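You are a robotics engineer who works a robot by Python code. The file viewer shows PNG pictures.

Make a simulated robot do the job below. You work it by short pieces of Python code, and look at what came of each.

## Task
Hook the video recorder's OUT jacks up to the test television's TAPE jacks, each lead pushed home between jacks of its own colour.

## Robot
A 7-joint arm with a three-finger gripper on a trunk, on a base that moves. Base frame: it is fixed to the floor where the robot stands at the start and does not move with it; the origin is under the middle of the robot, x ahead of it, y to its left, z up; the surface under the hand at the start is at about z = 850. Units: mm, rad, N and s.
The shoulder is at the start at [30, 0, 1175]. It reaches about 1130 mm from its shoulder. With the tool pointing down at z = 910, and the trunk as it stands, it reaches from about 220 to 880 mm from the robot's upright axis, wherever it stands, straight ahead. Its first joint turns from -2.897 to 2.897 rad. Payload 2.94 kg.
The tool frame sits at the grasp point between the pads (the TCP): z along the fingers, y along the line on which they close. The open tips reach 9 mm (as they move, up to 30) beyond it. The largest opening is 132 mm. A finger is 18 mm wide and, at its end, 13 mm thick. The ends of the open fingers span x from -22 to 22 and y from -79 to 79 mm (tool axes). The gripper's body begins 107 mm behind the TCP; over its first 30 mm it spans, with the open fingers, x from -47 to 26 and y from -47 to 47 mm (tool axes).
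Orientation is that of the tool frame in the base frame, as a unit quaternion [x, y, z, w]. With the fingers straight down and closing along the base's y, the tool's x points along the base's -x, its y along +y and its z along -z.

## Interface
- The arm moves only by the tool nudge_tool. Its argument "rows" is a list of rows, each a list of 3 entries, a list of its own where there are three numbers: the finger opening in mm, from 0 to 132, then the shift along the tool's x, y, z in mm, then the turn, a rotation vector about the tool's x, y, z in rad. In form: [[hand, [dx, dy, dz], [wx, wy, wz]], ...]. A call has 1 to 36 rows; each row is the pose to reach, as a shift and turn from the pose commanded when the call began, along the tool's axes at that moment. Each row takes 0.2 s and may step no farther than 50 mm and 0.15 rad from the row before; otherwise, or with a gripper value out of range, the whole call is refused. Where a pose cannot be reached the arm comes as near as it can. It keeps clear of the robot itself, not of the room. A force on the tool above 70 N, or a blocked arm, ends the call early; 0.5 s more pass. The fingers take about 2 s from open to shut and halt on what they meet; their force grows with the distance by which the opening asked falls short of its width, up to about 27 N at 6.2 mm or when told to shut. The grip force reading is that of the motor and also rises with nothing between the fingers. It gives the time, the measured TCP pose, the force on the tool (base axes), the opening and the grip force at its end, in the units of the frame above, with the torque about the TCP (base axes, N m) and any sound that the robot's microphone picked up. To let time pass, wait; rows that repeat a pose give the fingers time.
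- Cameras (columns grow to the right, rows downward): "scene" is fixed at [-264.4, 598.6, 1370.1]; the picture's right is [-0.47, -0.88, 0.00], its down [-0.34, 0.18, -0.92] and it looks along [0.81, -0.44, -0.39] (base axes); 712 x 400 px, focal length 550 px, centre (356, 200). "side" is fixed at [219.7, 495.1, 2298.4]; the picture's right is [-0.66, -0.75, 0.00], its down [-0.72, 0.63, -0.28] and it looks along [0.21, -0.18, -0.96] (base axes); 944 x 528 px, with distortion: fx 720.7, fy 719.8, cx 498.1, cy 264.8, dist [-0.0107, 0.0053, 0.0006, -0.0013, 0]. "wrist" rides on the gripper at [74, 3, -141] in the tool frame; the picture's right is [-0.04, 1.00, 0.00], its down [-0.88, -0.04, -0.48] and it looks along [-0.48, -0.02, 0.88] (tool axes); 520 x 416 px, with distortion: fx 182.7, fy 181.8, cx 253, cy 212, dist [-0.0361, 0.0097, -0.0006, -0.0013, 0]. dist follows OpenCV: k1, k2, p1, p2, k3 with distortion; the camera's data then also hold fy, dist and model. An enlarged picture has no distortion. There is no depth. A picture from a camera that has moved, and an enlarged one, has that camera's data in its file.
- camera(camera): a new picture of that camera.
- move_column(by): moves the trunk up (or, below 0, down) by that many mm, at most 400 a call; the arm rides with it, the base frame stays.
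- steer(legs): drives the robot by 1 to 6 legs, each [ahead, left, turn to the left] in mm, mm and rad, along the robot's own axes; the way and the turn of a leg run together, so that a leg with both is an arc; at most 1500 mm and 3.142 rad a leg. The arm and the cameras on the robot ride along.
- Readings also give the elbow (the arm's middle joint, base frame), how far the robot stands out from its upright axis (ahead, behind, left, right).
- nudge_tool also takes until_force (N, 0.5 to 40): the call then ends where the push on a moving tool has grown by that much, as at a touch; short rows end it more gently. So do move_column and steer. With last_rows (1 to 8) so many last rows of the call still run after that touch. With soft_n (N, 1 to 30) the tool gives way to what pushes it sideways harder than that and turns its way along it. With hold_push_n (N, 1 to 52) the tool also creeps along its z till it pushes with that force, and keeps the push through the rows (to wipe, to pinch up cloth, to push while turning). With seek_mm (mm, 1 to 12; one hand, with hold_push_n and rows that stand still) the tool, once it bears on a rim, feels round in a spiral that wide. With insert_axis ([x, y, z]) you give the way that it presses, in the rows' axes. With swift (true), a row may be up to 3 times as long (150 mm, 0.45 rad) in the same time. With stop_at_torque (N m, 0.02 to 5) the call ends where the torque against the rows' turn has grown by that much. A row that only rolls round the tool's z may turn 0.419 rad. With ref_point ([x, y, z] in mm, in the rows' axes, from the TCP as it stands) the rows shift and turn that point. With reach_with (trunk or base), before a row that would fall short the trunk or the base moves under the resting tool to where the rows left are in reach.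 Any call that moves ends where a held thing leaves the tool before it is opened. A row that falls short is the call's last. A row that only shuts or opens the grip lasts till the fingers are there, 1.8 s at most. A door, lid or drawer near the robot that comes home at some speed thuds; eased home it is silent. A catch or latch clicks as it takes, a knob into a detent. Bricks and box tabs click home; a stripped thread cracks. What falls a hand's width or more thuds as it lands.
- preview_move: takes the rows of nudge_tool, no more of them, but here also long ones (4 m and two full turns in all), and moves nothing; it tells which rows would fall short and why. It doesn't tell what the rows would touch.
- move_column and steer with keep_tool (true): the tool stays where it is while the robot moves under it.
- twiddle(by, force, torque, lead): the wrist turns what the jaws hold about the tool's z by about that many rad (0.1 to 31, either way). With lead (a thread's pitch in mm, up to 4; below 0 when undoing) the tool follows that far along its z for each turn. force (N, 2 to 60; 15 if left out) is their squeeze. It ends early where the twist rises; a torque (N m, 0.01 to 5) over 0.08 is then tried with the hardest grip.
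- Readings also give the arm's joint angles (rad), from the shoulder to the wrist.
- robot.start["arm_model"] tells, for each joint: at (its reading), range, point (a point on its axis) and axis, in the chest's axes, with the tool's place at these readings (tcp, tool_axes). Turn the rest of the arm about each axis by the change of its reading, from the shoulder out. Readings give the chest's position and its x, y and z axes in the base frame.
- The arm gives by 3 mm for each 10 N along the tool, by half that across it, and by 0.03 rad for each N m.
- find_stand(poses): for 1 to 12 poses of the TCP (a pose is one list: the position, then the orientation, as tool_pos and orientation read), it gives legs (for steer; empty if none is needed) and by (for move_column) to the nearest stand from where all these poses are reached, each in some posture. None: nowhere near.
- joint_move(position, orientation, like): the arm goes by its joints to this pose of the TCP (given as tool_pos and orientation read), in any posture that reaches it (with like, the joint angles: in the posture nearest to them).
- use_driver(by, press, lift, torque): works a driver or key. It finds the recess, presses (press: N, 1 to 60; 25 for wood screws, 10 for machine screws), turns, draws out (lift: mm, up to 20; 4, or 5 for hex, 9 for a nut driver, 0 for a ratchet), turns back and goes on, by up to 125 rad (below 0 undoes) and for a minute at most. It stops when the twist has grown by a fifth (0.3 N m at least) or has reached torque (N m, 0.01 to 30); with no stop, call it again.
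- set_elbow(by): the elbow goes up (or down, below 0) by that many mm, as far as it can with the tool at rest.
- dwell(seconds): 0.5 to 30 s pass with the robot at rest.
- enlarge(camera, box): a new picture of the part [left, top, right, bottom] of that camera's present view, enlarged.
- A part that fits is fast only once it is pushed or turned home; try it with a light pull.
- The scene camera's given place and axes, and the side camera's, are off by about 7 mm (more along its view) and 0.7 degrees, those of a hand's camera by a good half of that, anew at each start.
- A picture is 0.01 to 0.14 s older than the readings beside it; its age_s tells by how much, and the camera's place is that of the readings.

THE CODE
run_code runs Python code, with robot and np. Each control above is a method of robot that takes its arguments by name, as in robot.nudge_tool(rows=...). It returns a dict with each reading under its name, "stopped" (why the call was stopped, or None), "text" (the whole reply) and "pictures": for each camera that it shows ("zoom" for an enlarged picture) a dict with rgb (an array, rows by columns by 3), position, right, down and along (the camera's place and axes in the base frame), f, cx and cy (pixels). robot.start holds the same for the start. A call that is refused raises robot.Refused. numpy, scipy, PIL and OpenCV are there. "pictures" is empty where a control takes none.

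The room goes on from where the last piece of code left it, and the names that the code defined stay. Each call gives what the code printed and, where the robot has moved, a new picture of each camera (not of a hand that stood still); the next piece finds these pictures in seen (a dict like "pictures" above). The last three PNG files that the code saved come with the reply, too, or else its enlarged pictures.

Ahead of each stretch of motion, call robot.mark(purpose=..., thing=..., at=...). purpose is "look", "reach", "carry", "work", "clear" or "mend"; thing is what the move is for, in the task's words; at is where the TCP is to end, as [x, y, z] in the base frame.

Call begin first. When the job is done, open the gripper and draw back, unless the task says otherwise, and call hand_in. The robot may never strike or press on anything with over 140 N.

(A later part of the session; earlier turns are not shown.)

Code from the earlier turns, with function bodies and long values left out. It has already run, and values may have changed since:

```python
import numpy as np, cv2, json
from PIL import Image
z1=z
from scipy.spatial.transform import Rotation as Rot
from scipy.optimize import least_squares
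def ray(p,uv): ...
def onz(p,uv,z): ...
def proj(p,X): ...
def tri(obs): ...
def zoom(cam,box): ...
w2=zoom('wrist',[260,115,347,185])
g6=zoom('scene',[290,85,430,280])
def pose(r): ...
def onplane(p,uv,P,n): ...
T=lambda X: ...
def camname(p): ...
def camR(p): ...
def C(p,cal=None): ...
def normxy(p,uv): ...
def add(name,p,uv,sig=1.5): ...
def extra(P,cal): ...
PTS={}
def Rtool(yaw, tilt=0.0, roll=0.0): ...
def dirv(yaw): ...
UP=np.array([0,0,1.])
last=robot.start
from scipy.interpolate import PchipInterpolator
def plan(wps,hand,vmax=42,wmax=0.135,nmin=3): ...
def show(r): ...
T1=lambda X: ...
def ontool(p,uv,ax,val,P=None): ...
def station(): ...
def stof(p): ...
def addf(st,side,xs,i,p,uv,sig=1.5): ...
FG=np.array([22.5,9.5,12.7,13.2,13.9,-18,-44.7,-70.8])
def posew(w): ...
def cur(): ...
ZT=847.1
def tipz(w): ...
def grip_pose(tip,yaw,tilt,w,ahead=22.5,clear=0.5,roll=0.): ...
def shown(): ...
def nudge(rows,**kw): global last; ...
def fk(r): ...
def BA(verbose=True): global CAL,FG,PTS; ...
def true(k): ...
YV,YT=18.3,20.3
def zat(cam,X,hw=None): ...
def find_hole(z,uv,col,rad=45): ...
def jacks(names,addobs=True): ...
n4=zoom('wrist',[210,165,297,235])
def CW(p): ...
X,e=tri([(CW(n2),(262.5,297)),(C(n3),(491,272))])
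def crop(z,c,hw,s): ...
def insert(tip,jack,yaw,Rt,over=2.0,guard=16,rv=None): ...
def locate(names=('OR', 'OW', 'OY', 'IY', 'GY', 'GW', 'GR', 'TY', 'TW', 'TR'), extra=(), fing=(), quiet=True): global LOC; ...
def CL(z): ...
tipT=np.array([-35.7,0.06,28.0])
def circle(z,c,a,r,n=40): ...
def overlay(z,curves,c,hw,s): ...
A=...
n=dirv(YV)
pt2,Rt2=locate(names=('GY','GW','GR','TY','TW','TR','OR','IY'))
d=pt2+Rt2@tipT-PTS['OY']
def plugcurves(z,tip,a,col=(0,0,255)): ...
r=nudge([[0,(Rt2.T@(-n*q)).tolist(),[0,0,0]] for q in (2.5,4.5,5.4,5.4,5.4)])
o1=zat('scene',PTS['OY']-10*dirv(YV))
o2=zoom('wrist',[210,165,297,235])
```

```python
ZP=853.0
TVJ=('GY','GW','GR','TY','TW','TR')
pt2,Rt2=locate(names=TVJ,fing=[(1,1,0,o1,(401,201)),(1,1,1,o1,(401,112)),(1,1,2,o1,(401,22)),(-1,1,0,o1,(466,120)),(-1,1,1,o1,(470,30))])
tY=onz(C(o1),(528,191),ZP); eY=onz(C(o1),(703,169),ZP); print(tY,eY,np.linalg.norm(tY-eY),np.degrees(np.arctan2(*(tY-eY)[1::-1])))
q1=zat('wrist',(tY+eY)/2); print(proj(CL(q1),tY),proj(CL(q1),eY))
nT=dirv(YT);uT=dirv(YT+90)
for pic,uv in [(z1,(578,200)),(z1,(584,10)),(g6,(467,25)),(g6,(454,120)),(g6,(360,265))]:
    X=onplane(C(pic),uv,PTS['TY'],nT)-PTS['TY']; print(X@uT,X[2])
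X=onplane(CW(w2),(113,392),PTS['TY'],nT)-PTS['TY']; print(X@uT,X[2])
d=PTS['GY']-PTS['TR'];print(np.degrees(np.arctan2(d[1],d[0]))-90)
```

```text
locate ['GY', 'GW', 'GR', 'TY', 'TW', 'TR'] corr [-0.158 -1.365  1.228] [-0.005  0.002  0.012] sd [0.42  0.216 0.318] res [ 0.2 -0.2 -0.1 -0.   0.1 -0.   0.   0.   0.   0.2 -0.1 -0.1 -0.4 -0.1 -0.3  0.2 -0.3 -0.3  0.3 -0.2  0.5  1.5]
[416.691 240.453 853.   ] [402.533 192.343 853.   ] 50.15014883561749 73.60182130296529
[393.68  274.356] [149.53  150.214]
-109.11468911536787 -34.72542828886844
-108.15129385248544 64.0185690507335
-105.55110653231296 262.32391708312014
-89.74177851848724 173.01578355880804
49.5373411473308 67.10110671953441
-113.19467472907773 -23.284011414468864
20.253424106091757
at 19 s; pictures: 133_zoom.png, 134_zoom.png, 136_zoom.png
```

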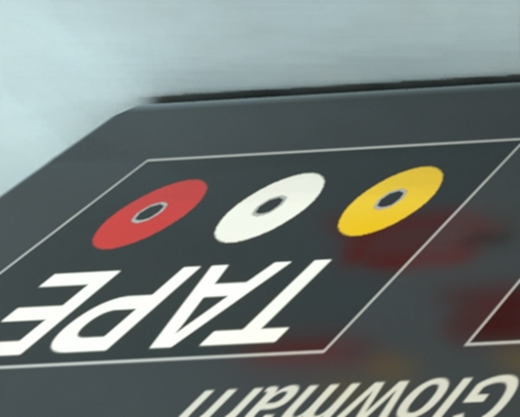

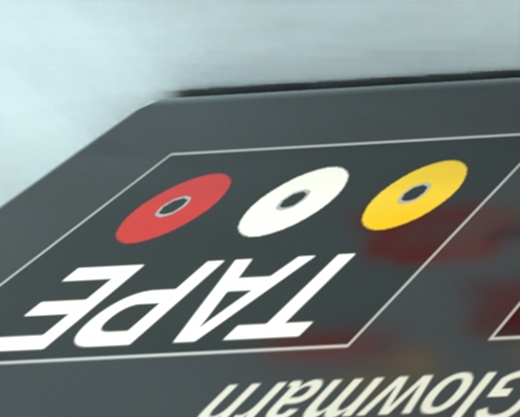

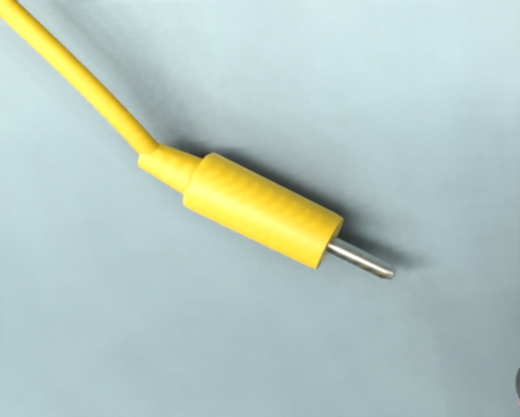

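```python
tY2=onz(CL(q1),(395,275),ZP); eY2=onz(CL(q1),(147,156),ZP); print(tY2,np.degrees(np.arctan2(*(tY2-eY2)[1::-1])))
def boxpts(x,y,z,st=6):
    g=[np.linspace(a,b,max(2,int((b-a)/st)+1)) for a,b in (x,y,z)]
    P=np.stack(np.meshgrid(*g,indexing='ij'),-1).reshape(-1,3)
    return P[((P==[x[0],y[0],z[0]])|(P==[x[1],y[1],z[1]])).any(1)]
def cylpts(r,z):
    t=np.linspace(0,2*np.pi,36); return np.array([[r*np.cos(a),r*np.sin(a),q] for a in t for q in np.linspace(z[0],z[1],10)])
def handpts(w):
    h=w/2; tz=tipz(w)+2.5
    return {'tips':np.vstack([boxpts((-22,22),(h,h+13),(10,tz),4),boxpts((-9,9),(-h-13,-h),(10,tz),4)]),
     'fing':np.vstack([boxpts((-23,23),(h,h+22),(-60,10)),boxpts((-10,10),(-h-22,-h),(-60,10)),boxpts((-23,23),(10,45),(-107,-60)),boxpts((-10,10),(-45,-10),(-107,-60))]),
     'body':boxpts((-26,26),(-47,47),(-168,-105)),'box':boxpts((-48,-26),(-17,17),(-168,-112)),'cam':boxpts((26,100),(-16,18),(-175,-135)),
     'wrist':np.vstack([cylpts(42,(-230,-160)),cylpts(50,(-315,-230))])}
def obox(c,yaw,n,u,z): return (np.array([c[0],c[1],0.]),np.stack([dirv(yaw),dirv(yaw+90),UP],1),np.array([n[0],u[0],z[0]]),np.array([n[1],u[1],z[1]]))
OB={'tv':obox(PTS['TY'],YT,(0,272),(-113,184),(847,1155)),'screen':obox(PTS['TY'],YT,(-6,0),(-88,158),(958,1135)),
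    'vcr':obox(PTS['OY'],YV,(1.5,272),(-34,328),(847,940)),'table':obox((0,0),20,(343,1020),(-560,490),(800,847.1))}
def clear(p,R,w,extra=None):
    H=handpts(w); out={}
    if extra is not None: H['plug']=np.atleast_2d(extra)
    for k,(c,A,lo,hi) in OB.items():
        best=(1e9,'')
        for nm,P in H.items():
            Q=(p+P@R.T-c)@A; D=np.maximum(lo-Q,Q-hi); d=np.where(D.max(1)>0,np.linalg.norm(np.maximum(D,0),axis=1),D.max(1)).min()
            best=min(best,(round(float(d),1),nm))
        out[k]=best
    return out
def checkrows(rows,w,start=None,extra=None,all=False):
    p,R=start or cur(); res={}
    for i,r in enumerate(rows):
        c=clear(p+R@r[1],R@Rot.from_rotvec(r[2]).as_matrix(),w,extra)
        if all: print(i,c)
        for k,v in c.items(): res[k]=min(res.get(k,(1e9,)),v+(i,))
    print(len(rows),'rows',res)
tt=np.array([-36.2,0,30.9])
for nm,ph in (('TY',60),('TY',66),('TY',72),('TW',46),('TW',52),('TR',34),('TR',40)):
    R=Rtool(YT,4.8,ph); print(nm,ph,R[:,2],clear(PTS[nm]+14*nT-R@tt,R,12),[ (k,round(float(((PTS[nm]+14*nT-R@tt+P@R.T-PTS['TY'])@nT).max()),1),round(float(((PTS[nm]+14*nT-R@tt+P@R.T-PTS['TY'])@uT).max()),1)) for k,P in handpts(12).items()])
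def grip_pose(tip,yaw,tilt,w=19,tx=-36.2,clear=0.0,roll=0.):
    R=Rtool(yaw,tilt,roll); tz=tipz(w)+2.5
    low=min((R@np.array(q))[2] for q in [(22,w/2,tz),(9,-w/2,tz),(22,w/2+11,tz),(9,-w/2-11,tz)])
    c=np.array(tip)-R[:,0]*tx; zc=(c[2]+low-ZT-clear)/R[2,2]
    return c-R[:,2]*zc,R,zc
def plan(wps,hand,vmax=42,wmax=0.135,nmin=3,start=None):
    p,R=start or cur()
    Ps=[p]+[np.array(w[0],float) for w in wps]; Rs=[R]
    for w in wps: Rs.append(Rs[-1] if w[1] is None else w[1])
    rv=[Rot.from_matrix(R.T@Q).as_rotvec() for Q in Rs]; s=[0]
    for i in range(1,len(Ps)):
        s.append(s[-1]+max(np.linalg.norm(Ps[i]-Ps[i-1])/vmax,Rot.from_matrix(Rs[i-1].T@Rs[i]).magnitude()/wmax,wps[i-1][2] if len(wps[i-1])>2 else 1e-3))
    f=PchipInterpolator(s,np.hstack([np.array(Ps),np.array(rv)])); n=max(nmin,int(s[-1]))
    while True:
        k=np.arange(n)+0.5; ramp=min(2.5,n/2)
        v=np.minimum(1,np.minimum(k,n-k)/ramp); t=np.concatenate([[0],np.cumsum(v)/v.sum()])*s[-1]
        X=f(np.minimum(t,s[-1])); Q=Rot.from_rotvec(X[:,3:])
        if np.linalg.norm(np.diff(X[:,:3],axis=0),axis=1).max()<=min(49,vmax*1.15) and (Q[:-1].inv()*Q[1:]).magnitude().max()<=min(.148,wmax*1.1): break
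        n+=1
    return [[float(hand(i/n) if callable(hand) else hand),(R.T@(x[:3]-p)).tolist(),x[3:].tolist()] for i,x in enumerate(X[1:],1)]
G,RG,zc=grip_pose((tY+tY2)/2,74.5,5.5,clear=3.5);print(G,zc)
rows=plan([(pt2-n*6+UP*24,Rt2,2),((pt2+G)/2-n*12+UP*42,Rtool(48,4.5)),(G+UP*16,RG),(G,RG,2)],20,vmax=25,start=(pt2,Rt2))
checkrows(rows,20,(pt2,Rt2))
R=Rtool(YT,5.5,68);P=PTS['TY']+14*nT-R@tt
print(robot.preview_move(rows=rows+[[0,(Rt2.T@(G+UP*60-pt2)).tolist(),rows[-1][2]],[0,(Rt2.T@(P-pt2)).tolist(),Rot.from_matrix(Rt2.T@R).as_rotvec().tolist()]])['text'])
```

```text
[416.766 240.73  853.   ] 75.22428408066796
TY 60 [-0.221  0.838 -0.498] {'tv': (0.1, 'tips'), 'screen': (0.8, 'fing'), 'vcr': (211.6, 'tips'), 'table': (23.2, 'tips')} [('tips', -0.1, 14.0), ('fing', -0.9, 0.3), ('body', -7.5, -89.3), ('box', 13.8, -114.1), ('cam', -61.9, -124.3), ('wrist', 5.7, -140.9)]
TY 66 [-0.237  0.883 -0.405] {'tv': (0.1, 'tips'), 'screen': (0.8, 'fing'), 'vcr': (213.1, 'tips'), 'table': (22.7, 'tips')} [('tips', -0.1, 12.4), ('fing', -0.9, -3.1), ('body', -7.5, -99.8), ('box', 13.8, -122.4), ('cam', -61.9, -133.3), ('wrist', 5.7, -153.7)]
TY 72 [-0.25   0.918 -0.308] {'tv': (0.1, 'tips'), 'screen': (0.8, 'fing'), 'vcr': (214.8, 'tips'), 'table': (20.3, 'fing')} [('tips', -0.1, 10.8), ('fing', -0.9, -6.4), ('body', -7.5, -109.3), ('box', 13.8, -129.4), ('cam', -61.9, -140.8), ('wrist', 5.7, -164.7)]
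TW 46 [-0.17   0.701 -0.692] {'tv': (0.2, 'tips'), 'screen': (-0.3, 'fing'), 'vcr': (238.6, 'tips'), 'table': (25.2, 'tips')} [('tips', -0.2, -13.0), ('fing', -1.0, -21.9), ('body', -7.6, -90.9), ('box', 13.8, -119.9), ('cam', -61.9, -128.1), ('wrist', 5.7, -135.3)]
TW 52 [-0.194  0.766 -0.614] {'tv': (0.2, 'tips'), 'screen': (-0.1, 'fing'), 'vcr': (239.7, 'tips'), 'table': (24.2, 'tips')} [('tips', -0.2, -14.2), ('fing', -1.0, -25.2), ('body', -7.6, -103.6), ('box', 13.8, -131.0), ('cam', -61.9, -140.1), ('wrist', 5.7, -151.4)]
TR 34 [-0.115  0.552 -0.826] {'tv': (0.2, 'tips'), 'screen': (-0.7, 'fing'), 'vcr': (266.8, 'tips'), 'table': (27.7, 'tips')} [('tips', -0.2, -41.2), ('fing', -1.0, -45.5), ('body', -7.6, -93.7), ('box', 13.7, -124.9), ('cam', -62.0, -131.0), ('wrist', 5.6, -129.8)]
TR 40 [-0.144  0.63  -0.763] {'tv': (0.2, 'tips'), 'screen': (-0.7, 'fing'), 'vcr': (267.5, 'tips'), 'table': (26.4, 'tips')} [('tips', -0.2, -42.0), ('fing', -1.0, -48.6), ('body', -7.6, -107.5), ('box', 13.7, -137.8), ('cam', -62.0, -145.0), ('wrist', 5.6, -148.0)]
[406.199 202.622 884.515] 35.145997363681104
16 rows {'tv': (69.5, 'body', 12), 'screen': (63.5, 'body', 12), 'vcr': (-1.2, 'tips', 0), 'table': (3.4, 'tips', 15)}
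every row is in reach
at 19 s; pictures: scene, wrist, side
```

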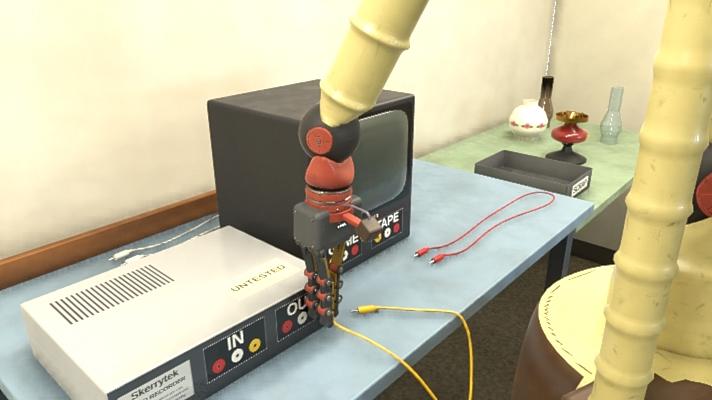

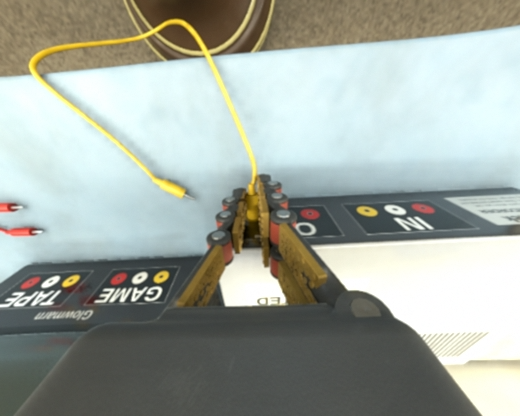

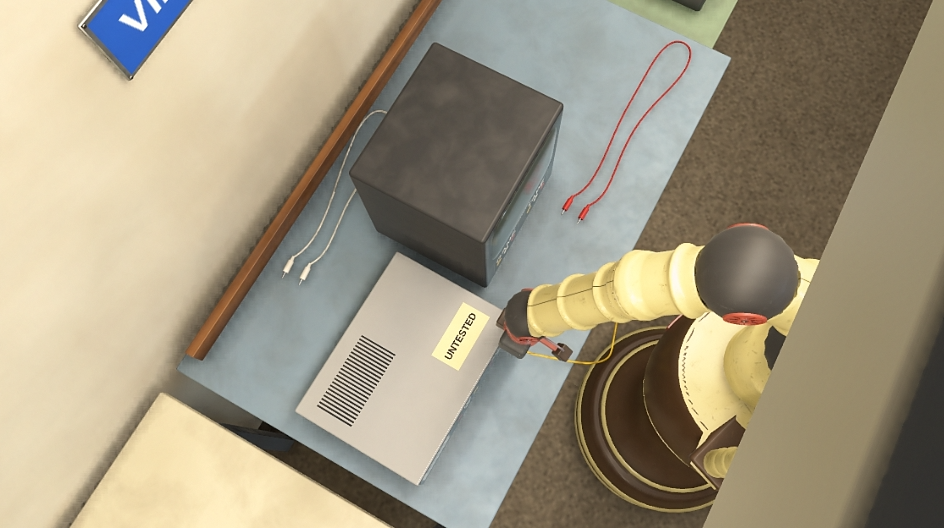

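```python
st=(pt2+np.array([-1.1,0.7,0.6]),Rt2)
rows=plan([(pt2-n*7+UP*24,Rt2,2),((pt2+G)/2-n*12+UP*42,Rtool(48,4.5)),(G+UP*16,RG),(G,RG,2)],20,vmax=25,start=st)
robot.mark(purpose='clear',thing='yellow plug in the recorder OUT jack',at=pt2.tolist())
robot.nudge_tool(rows=[[20,[0,0,0],[0,0,0]]])
robot.mark(purpose='reach',thing='yellow lead, second plug',at=(G-UP*4).tolist())
nudge(rows)
pt,Rt=locate(names=TVJ)
o1=zat('scene',tY); o2=zoom('wrist',[210,165,297,235])
print(pt,G,Rt.T@(tY-pt),proj(CL(o2),tY))
```

```text
{'stopped': None, 'clock': 23.6, 'tool_pos': [405.8, 202.8, 883.9], 'orientation': [-0.604, 0.795, 0.027, 0.039], 'ft_force': [0.2, -0.4, -0.8], 'moment': [-0.03, 0.03, -0.01], 'gripper_width': 19.5, 'grasp_force': 0.0, 'joint angles': [-0.452, 0.103, 0.712, 1.948, 0.222, 0.318, -1.054], 'elbow': [224.2, 93.8, 1517.0], "joints allow a turn about the tool's z of": [4.189, -1.92]}
tcp [403.858 202.765 883.763] yaw 74.35 tilt 5.25 roll -0.15
locate ['GY', 'GW', 'GR'] corr [ 1.738 -0.405  0.078] [ 0.007  0.002 -0.008] sd [0.53  0.251 0.431] res [-0.5  0.2 -0.1 -0.1  0.3 -0.1]
[405.596 202.36  883.842] [406.199 202.622 884.515] [-36.684  -0.311  34.345] [259.083 355.069]
at 24 s; pictures: scene, wrist, side, 145_zoom.png, 147_zoom.png, 148_zoom.png
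```

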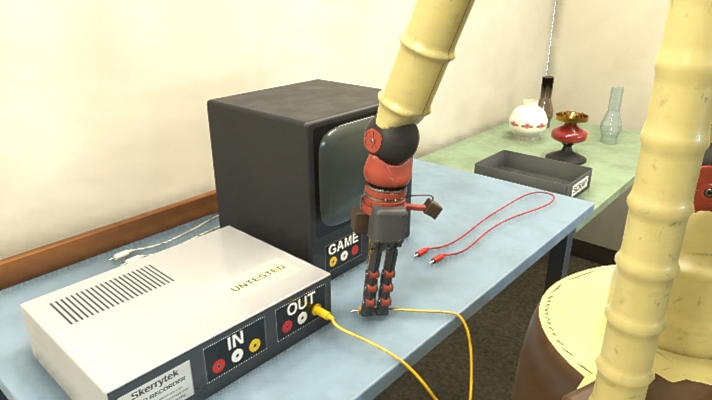

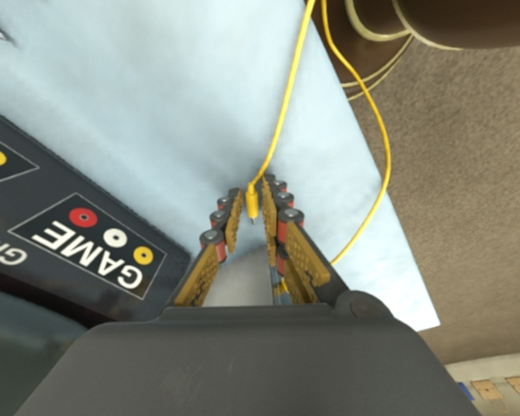

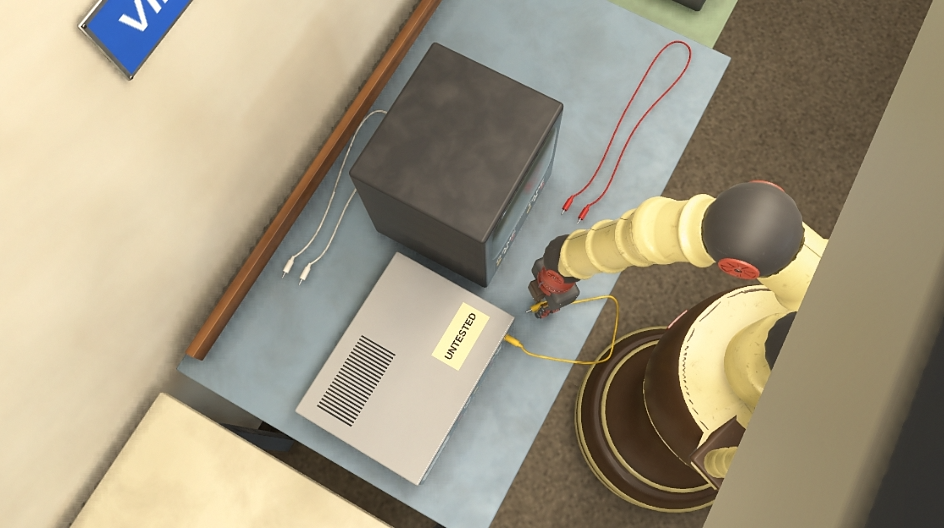

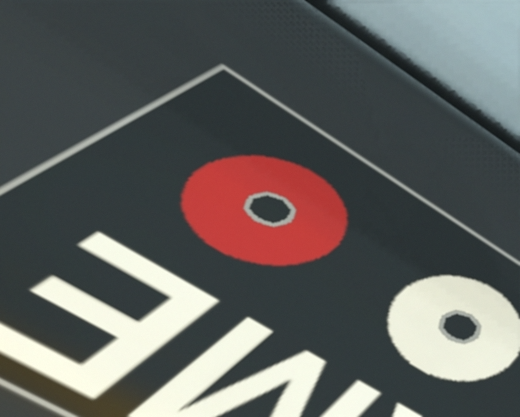

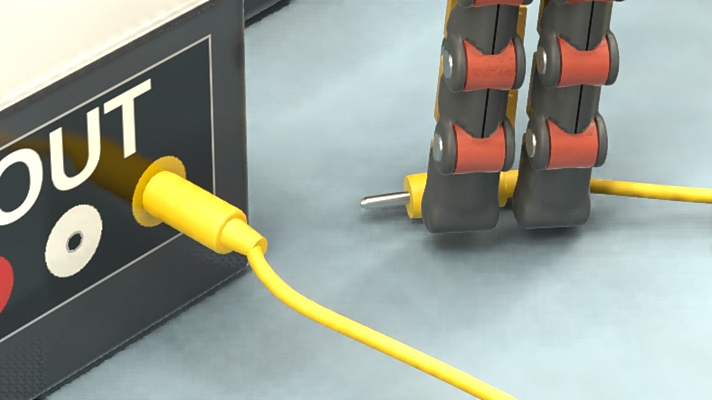

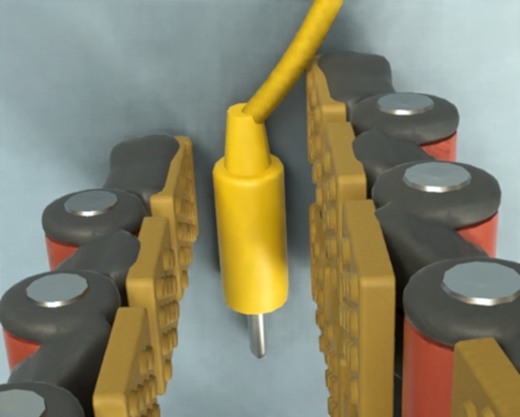

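```python
d=[-0.7,-0.4,3.9]
nudge([[20,[-0.5,-0.3,2.6],[0,0,0]]]+[[0,d,[0,0,0]]]*4)
m1=zat('scene',tY); m2=zoom('wrist',[210,165,297,235])
pt,Rt=locate(names=TVJ)
Image.fromarray(m1['rgb']).save('a.png');Image.fromarray(m2['rgb']).save('b.png')
```

```text
{'stopped': None, 'clock': 24.8, 'tool_pos': [406.8, 205.4, 880.2], 'orientation': [-0.605, 0.795, 0.029, 0.042], 'ft_force': [-1.9, 0.5, 4.1], 'mean force': [-1.77, 0.35, 3.61], 'moment': [-0.01, 0.07, 0.0], 'gripper_width': 11.8, 'grasp_force': 16.9, 'joint angles': [-0.45, 0.105, 0.721, 1.941, 0.246, 0.311, -1.079], 'elbow': [223.2, 97.2, 1515.8], "joints allow a turn about the tool's z of": [4.189, -1.92]}
tcp [406.515 204.439 880.585] yaw 74.30 tilt 5.72 roll -0.11
locate ['GY', 'GW', 'GR'] corr [-0.02  -1.167  0.1  ] [ 0.    -0.001 -0.006] sd [0.448 0.228 0.367] res [ 0.1  0.1 -0.  -0.  -0.1 -0.1]
at 25 s; pictures: scene, wrist, side, a.png, b.png
```

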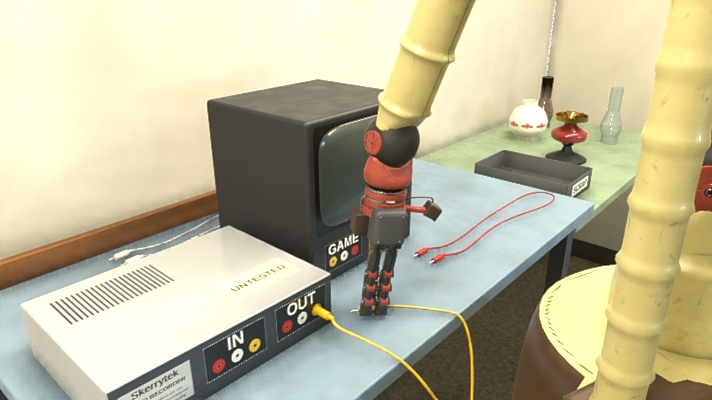

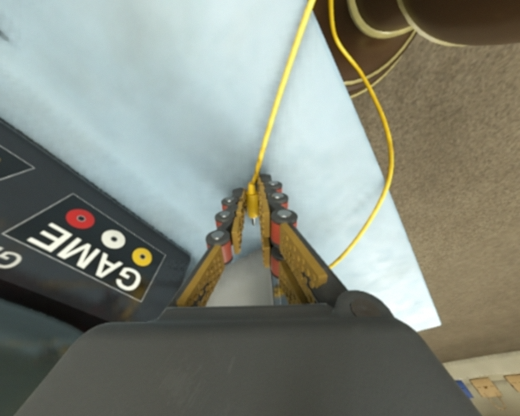

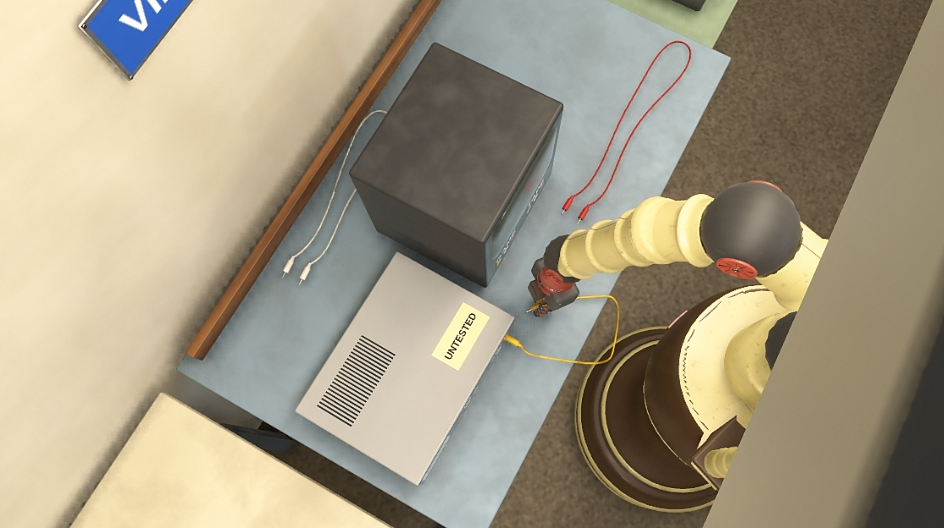

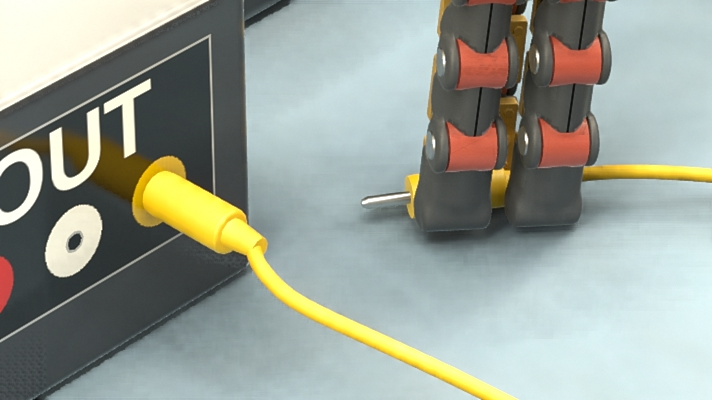

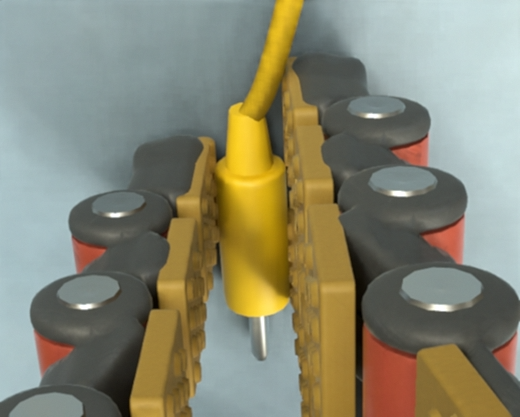

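```python
tipT=Rt.T@(onz(CL(m2),(260.5,360),ZP)-pt); print(tipT, Rt.T@(onz(C(m1),(361,203),ZP)-pt))
tipT[1]=0
RI=Rtool(YT,5.7,68); P=PTS['TY']-8*nT-RI@tipT; print(P)
mid=(pt+P)/2-nT*18; mid[2]=925
rows=plan([(pt+UP*25,Rtool(72,5.7,2),2),(mid,Rtool(42,5.7,40)),(P-nT*22+UP*3,Rtool(YT+1,5.7,66)),(P,RI,2)],0,vmax=25,start=(pt,Rt))
checkrows(rows,12,(pt,Rt),tipT)
print(robot.preview_move(rows=rows)['text'])
robot.mark(purpose='carry',thing='yellow lead to the TV TAPE jack',at=P.tolist())
nudge(rows)
o1=zat('scene',PTS['TY']-20*nT); o2=zoom('wrist',[210,175,297,245]); o3=zat('side',PTS['TY']-20*nT)
```

```text
[-35.946  -0.009  31.427] [-35.466   0.34   31.378]
[535.378  55.054 899.148]
19 rows {'tv': (8.0, 'plug', 18), 'screen': (5.6, 'wrist', 9), 'vcr': (38.0, 'plug', 0), 'table': (3.0, 'tips', 0)}
every row is in reach
{'stopped': None, 'clock': 29.8, 'tool_pos': [536.6, 59.2, 898.1], 'orientation': [-0.122, 0.821, 0.554, -0.058], 'ft_force': [0.5, 0.1, 0.4], 'moment': [0.03, 0.04, 0.01], 'gripper_width': 11.8, 'grasp_force': 27.0, 'joint angles': [0.314, 0.73, 0.581, 1.386, 0.909, 1.44, -1.244], 'elbow': [385.2, -117.9, 1361.2], "joints allow a turn about the tool's z of": [4.189, -1.745]}
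tcp [534.076  56.852 899.747] yaw 15.35 tilt 2.19 roll 67.72
at 30 s; pictures: scene, wrist, side, 164_zoom.png, 165_zoom.png, 167_zoom.png
```

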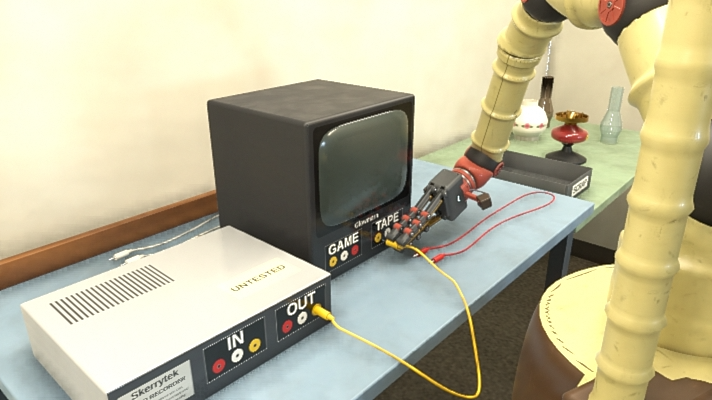

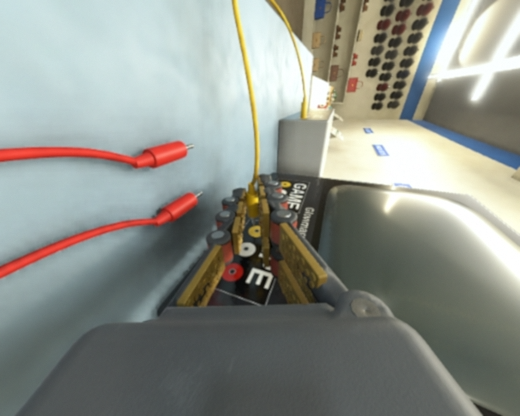

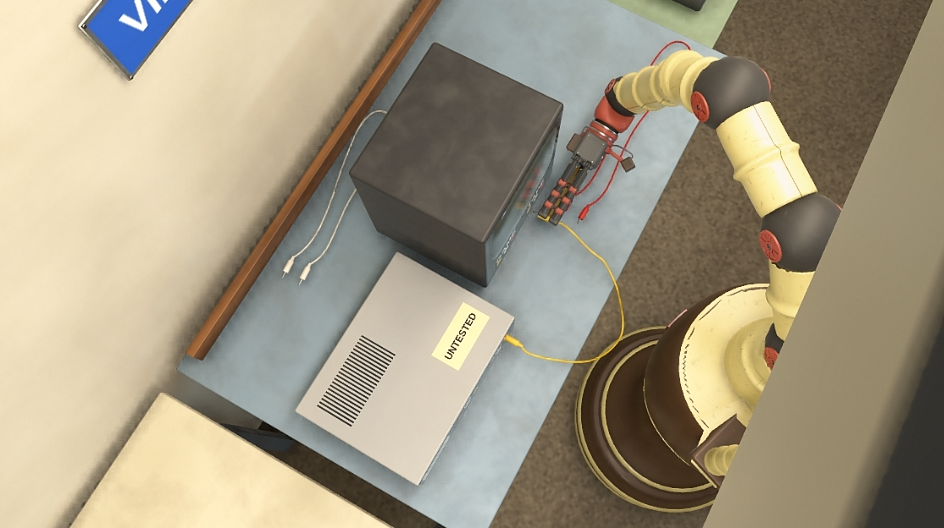

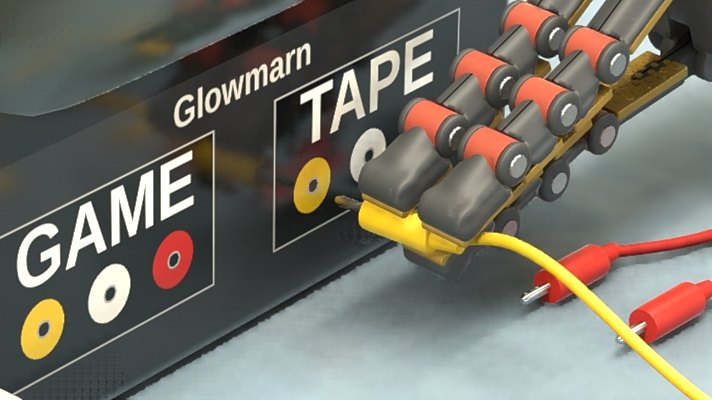

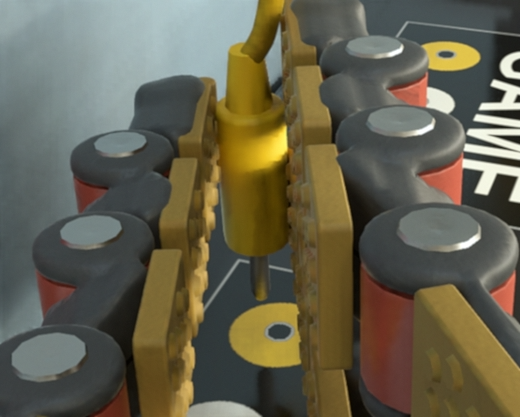

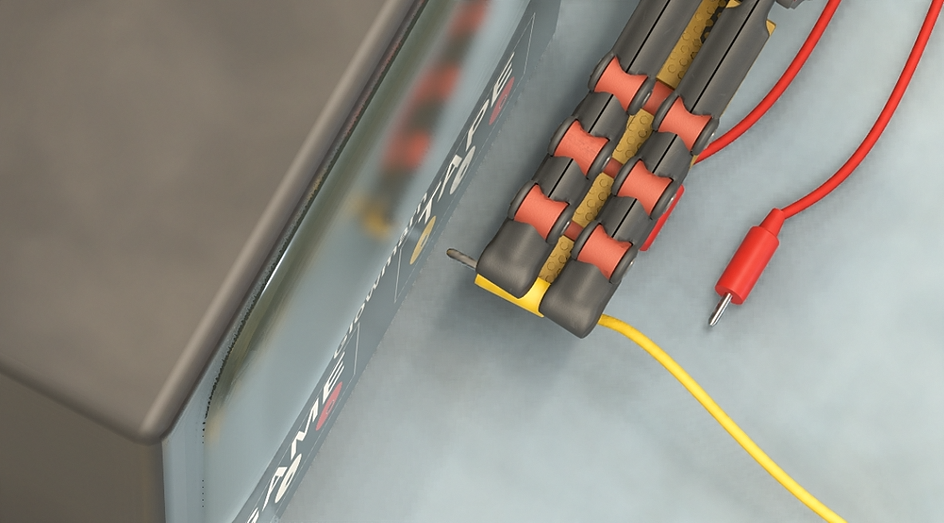

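```python
print(proj(C(o1),PTS['TY']),proj(C(o3),PTS['TY']))
pt,Rt=locate(names=('TY','TW','TR','GY'),fing=[(1,1,0,o1,(518,166)),(1,1,1,o1,(569,114)),(1,1,2,o1,(619,63)),(-1,1,1,o1,(560,183)),(-1,1,2,o1,(608,136))])
X,e=tri([(CL(o2),(261,300.5)),(C(o1),(335.5,200)),(C(o3),(447,251))]);print(X,e,Rt.T@(X-pt))
Jk,e=tri([(CL(o2),(279,332)),(C(o1),(313,186)),(C(o3),(424,240))]);print(Jk,e,PTS['TY'])
a=Rt@np.array([-np.cos(np.radians(5.7)),0,np.sin(np.radians(5.7))]);print(np.degrees(np.arctan2(a[1],a[0])),np.degrees(a[2]))
A=np.vstack([overlay(o1,plugcurves(C(o1),X,a),(400,220),(110,55),4),overlay(o3,plugcurves(C(o3),X,a),(520,285),(110,55),4)])
B=overlay(o2,plugcurves(CL(o2),X,a),(255,200),(70,220),2)
Image.fromarray(np.hstack([A,B])).save('cmp.png')
```

```text
[312.025 185.298] [423.698 240.597]
locate ['GY'] corr [ 1.755 -3.991 -3.311] [-0.02   0.006 -0.012] sd [0.29  0.304 0.257] res [-0.7  0.1  0.7  0.2  0.4  0.8 -0.3  1.4 -0.8 -1.  -0.3 -0.7]
[563.092  90.87  885.682] [0.3921968369574199, 0.23631762756188943, 0.19377954235324177] [-35.91   -0.103  31.842]
[570.479  95.117 888.57 ] [0.09830939762317875, 0.156410112801426, 0.10962144889081596] [570.445  95.411 888.771]
20.615078140270636 0.01456347535141528
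at 30 s; pictures: cmp.png
```

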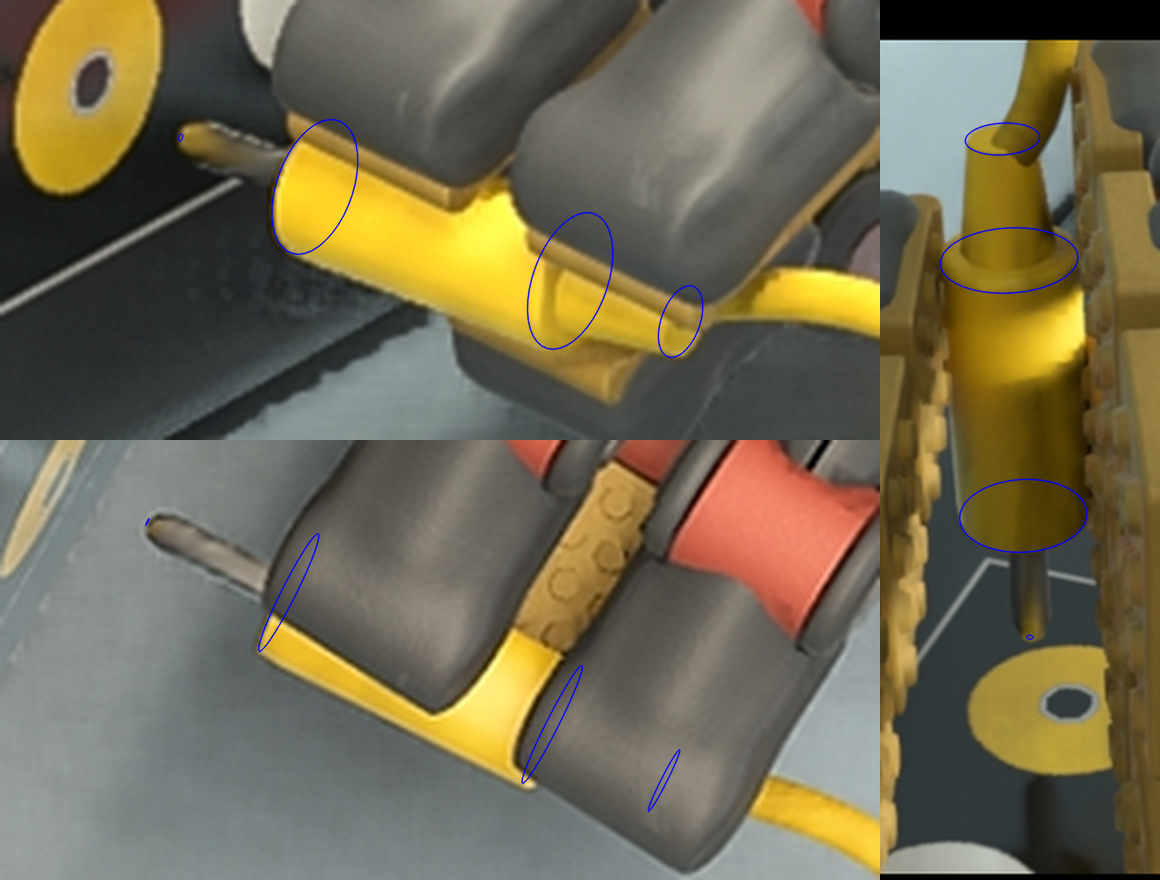

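```python
def insert(tip,jack,yaw,Rt,over=4.5,guard=21,rv=(0,0,0),tipT=None):
    n=dirv(yaw); d=jack-tip; gap=d@n; lat=d-gap*n; tot=gap+14+over
    s=[]; x=0
    while x<tot-1e-6:
        x=min(tot,x+(2.0 if x<gap+10 else 1.4)); s.append(x)
    off=np.zeros(3) if tipT is None else tipT-Rot.from_rotvec(rv).apply(tipT)
    rows=[[0,(Rt.T@(lat+n*q)+off).tolist(),list(map(float,rv))] for q in s]
    print('gap',gap,'lat',lat,len(rows))
    return nudge(rows,until_force=guard)
print(clear(pt+(Jk-X)+14*nT,Rt,12))
robot.mark(purpose='work',thing='push the yellow plug home in the TV TAPE jack',at=(pt+(Jk-X)+14*nT).tolist())
r=insert(X,Jk,YT,Rt)
o1=zat('scene',PTS['TY']-20*nT); o2=zoom('wrist',[210,175,297,245]); o3=zat('side',PTS['TY']-20*nT)
```

```text
{'tv': (-0.0, 'tips'), 'screen': (1.7, 'fing'), 'vcr': (214.2, 'tips'), 'table': (22.2, 'fing')}
gap 8.402234636206789 lat [-0.493  1.332  2.888] 15
{'stopped': None, 'clock': 33.1, 'tool_pos': [556.9, 67.3, 900.6], 'orientation': [-0.123, 0.819, 0.558, -0.061], 'ft_force': [-12.0, -4.2, 2.9], 'moment': [0.06, 0.05, 0.26], 'gripper_width': 11.8, 'grasp_force': 27.3, 'joint angles': [0.286, 0.77, 0.555, 1.332, 0.925, 1.464, -1.199], 'elbow': [399.2, -108.3, 1347.3], "joints allow a turn about the tool's z of": [4.189, -1.92], 'heard': 'snap'}
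tcp [556.031  65.32  901.728] yaw 15.73 tilt 1.91 roll 68.16
at 33 s; pictures: scene, wrist, side, 177_zoom.png, 178_zoom.png, 180_zoom.png
```

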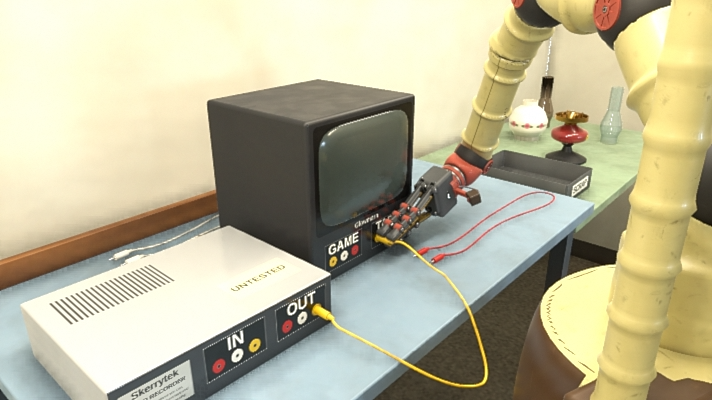

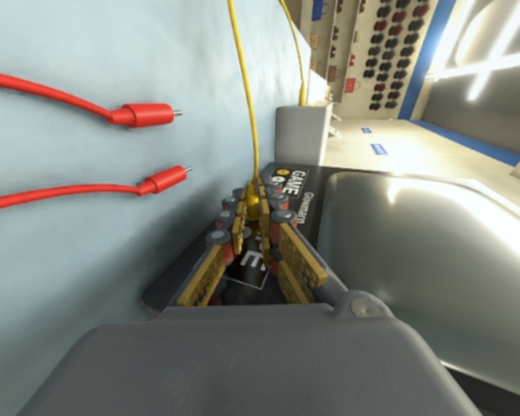

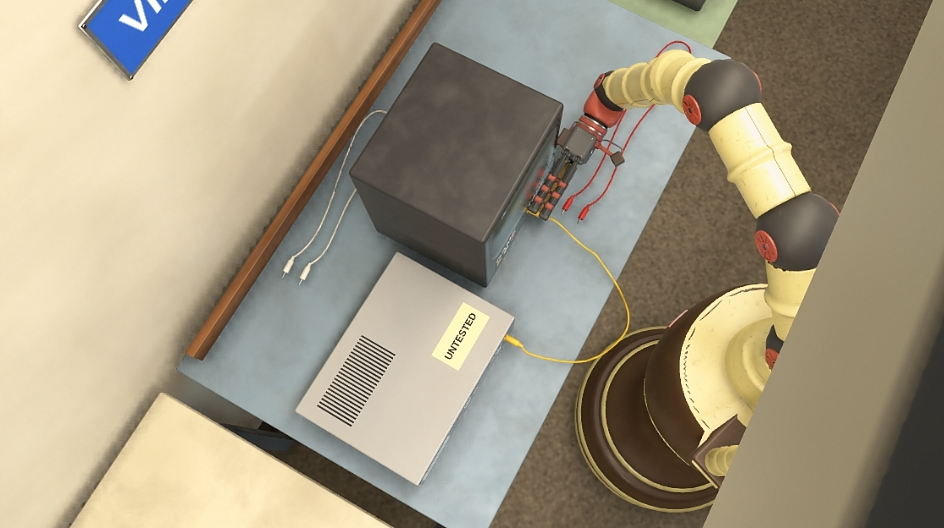

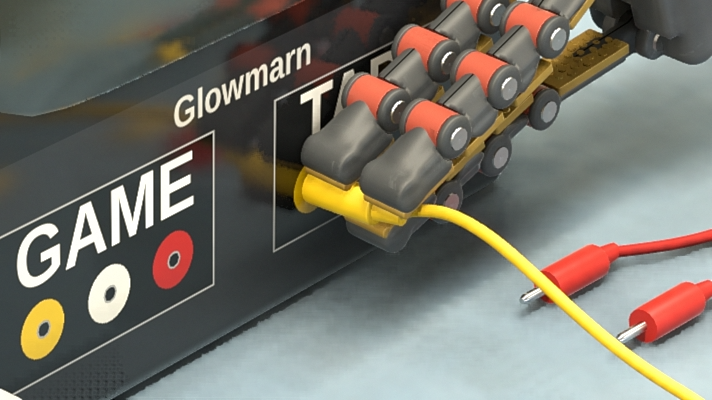

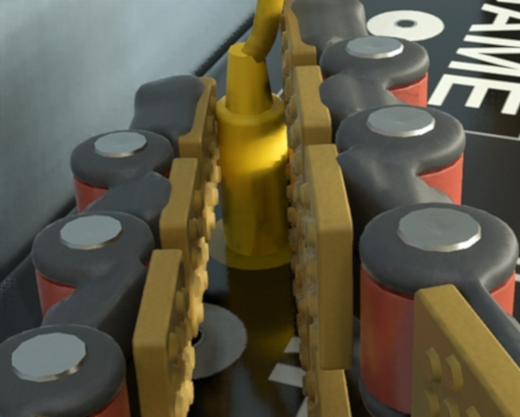

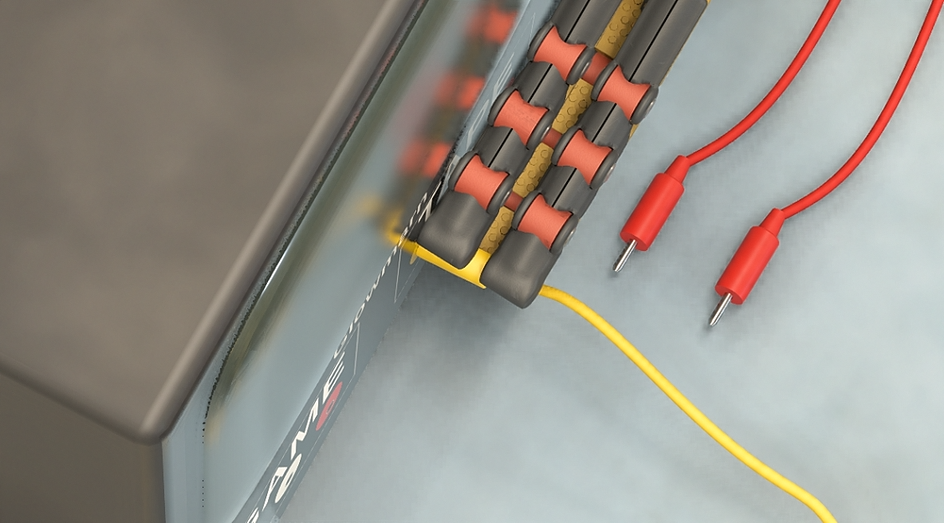

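```python
pt=pt+(Jk-X)+14*nT
robot.mark(purpose='work',thing='light pull on the yellow plug',at=(pt-nT).tolist())
r=nudge([[0,(Rt.T@(-nT*q)).tolist(),[0,0,0]] for q in (2.5,4.6,5.6,5.6,5.6)])
b1=robot.camera(camera='scene')['pictures']['scene'];b2=robot.camera(camera='side')['pictures']['side']
N_,U_=dirv(20),dirv(110)
nu=lambda X:np.array([X@N_,X@U_,X[2]])
NU=lambda n,u,z:n*N_+u*U_+z*UP
for z in (820,860,900,940,980):
    print(z,[round(np.linalg.norm(onz(C(b1),q,z)[:2])) for q in [(528,325),(545,288),(590,268),(560,375)]],[round(np.linalg.norm(onz(C(b2),q,z)[:2])) for q in [(672,362),(700,303),(750,284),(690,420)]])
print('edge',nu(onz(C(b2),(490,525),ZT)),nu(onz(C(b2),(712,95),ZT)),nu(onz(C(b2),(729,59),ZT)),'rail',nu(onz(C(b2),(203,360),ZT)),nu(onz(C(b2),(440,2),ZT)),'back',nu(onz(C(b2),(178,366),ZT)))
wl=np.array([onz(C(b2),q,850) for q in [(294,256),(312,240),(330,203),(343,165),(356,130),(370,113),(385,112)]]);print('white half',np.linalg.norm(np.diff(wl,axis=0),axis=1).sum(),[nu(q) for q in wl])
rl=np.array([onz(C(seen['side']),q,850) for q in [(573,196),(592,180),(612,140),(630,103),(650,68),(668,44),(682,41),(690,52),(680,78),(650,110),(628,142),(610,185),(588,205)]]);print('red',np.linalg.norm(np.diff(rl,axis=0),axis=1).sum())
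print('yellow loop',[nu(onz(C(b2),q,835)) for q in [(629,320),(615,348),(585,361)]])
print([nu(PTS[k]) for k in ('W1t','W2t','OW','TW','R1t','R2t')])
ps=[]
for k,y in (('W2t',116.5),('W1t',116)):
    G,RG,_=grip_pose(PTS[k],y,4); ps.append(G.tolist()+Rot.from_matrix(RG).as_quat().tolist())
print(robot.find_stand(poses=ps)['text'])
o1=zat('scene',PTS['TY']-20*nT); zoom('scene',[380,240,680,400]);zoom('side',[480,230,830,520]);
```

```text
{'stopped': None, 'clock': 34.2, 'tool_pos': [556.5, 67.5, 900.6], 'orientation': [-0.121, 0.82, 0.556, -0.058], 'ft_force': [0.2, 2.0, 0.5], 'mean force': [-0.3, 1.46, 0.43], 'moment': [0.04, -0.06, 0.07], 'gripper_width': 11.8, 'grasp_force': 27.5, 'joint angles': [0.29, 0.757, 0.562, 1.344, 0.93, 1.456, -1.21], 'elbow': [393.3, -111.7, 1354.2], "joints allow a turn about the tool's z of": [4.189, -1.92]}
tcp [555.821  67.166 901.62 ] yaw 15.24 tilt 2.27 roll 68.00
820 [280, 379, 458, 165] [164, 201, 225, 138]
860 [240, 319, 383, 147] [171, 198, 213, 149]
900 [209, 263, 311, 147] [179, 197, 203, 160]
940 [194, 217, 242, 165] [187, 196, 193, 171]
980 [196, 186, 181, 195] [195, 196, 185, 181]
edge [338.038 479.325 847.1  ] [ 341.761 -562.964  847.1  ] [ 345.182 -666.873  847.1  ] rail [998.365 482.931 847.1  ] [1001.692 -477.717  847.1  ] back [1035.46   517.179  847.1  ]
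white half 402.6280346303324 [array([957.046, 210.617, 850.   ]), array([943.194, 162.657, 850.   ]), array([954.864,  73.721, 850.   ]), array([977.72 , -14.756, 850.   ]), array([997.46 , -99.909, 850.   ]), array([ 992.271, -150.461,  850.   ]), array([ 964.286, -168.69 ,  850.   ])]
red 968.0091159854238
yellow loop [array([279.467,  -9.051, 835.   ]), array([279.063,  57.46 , 835.   ]), array([320.92 , 110.926, 835.   ])]
[array([951.361, 262.321, 852.923]), array([912.123, 258.364, 852.99 ]), array([478.362, 185.386, 888.871]), array([ 568.782, -135.369,  888.776]), array([ 507.786, -140.934,  852.954]), array([ 468.225, -139.13 ,  852.971])]
legs: [[225.0, 150.0, 0.0]]
by: 200.0
at 34 s; pictures: scene, wrist, side, 188_zoom.png, 189_zoom.png, 190_zoom.png
```

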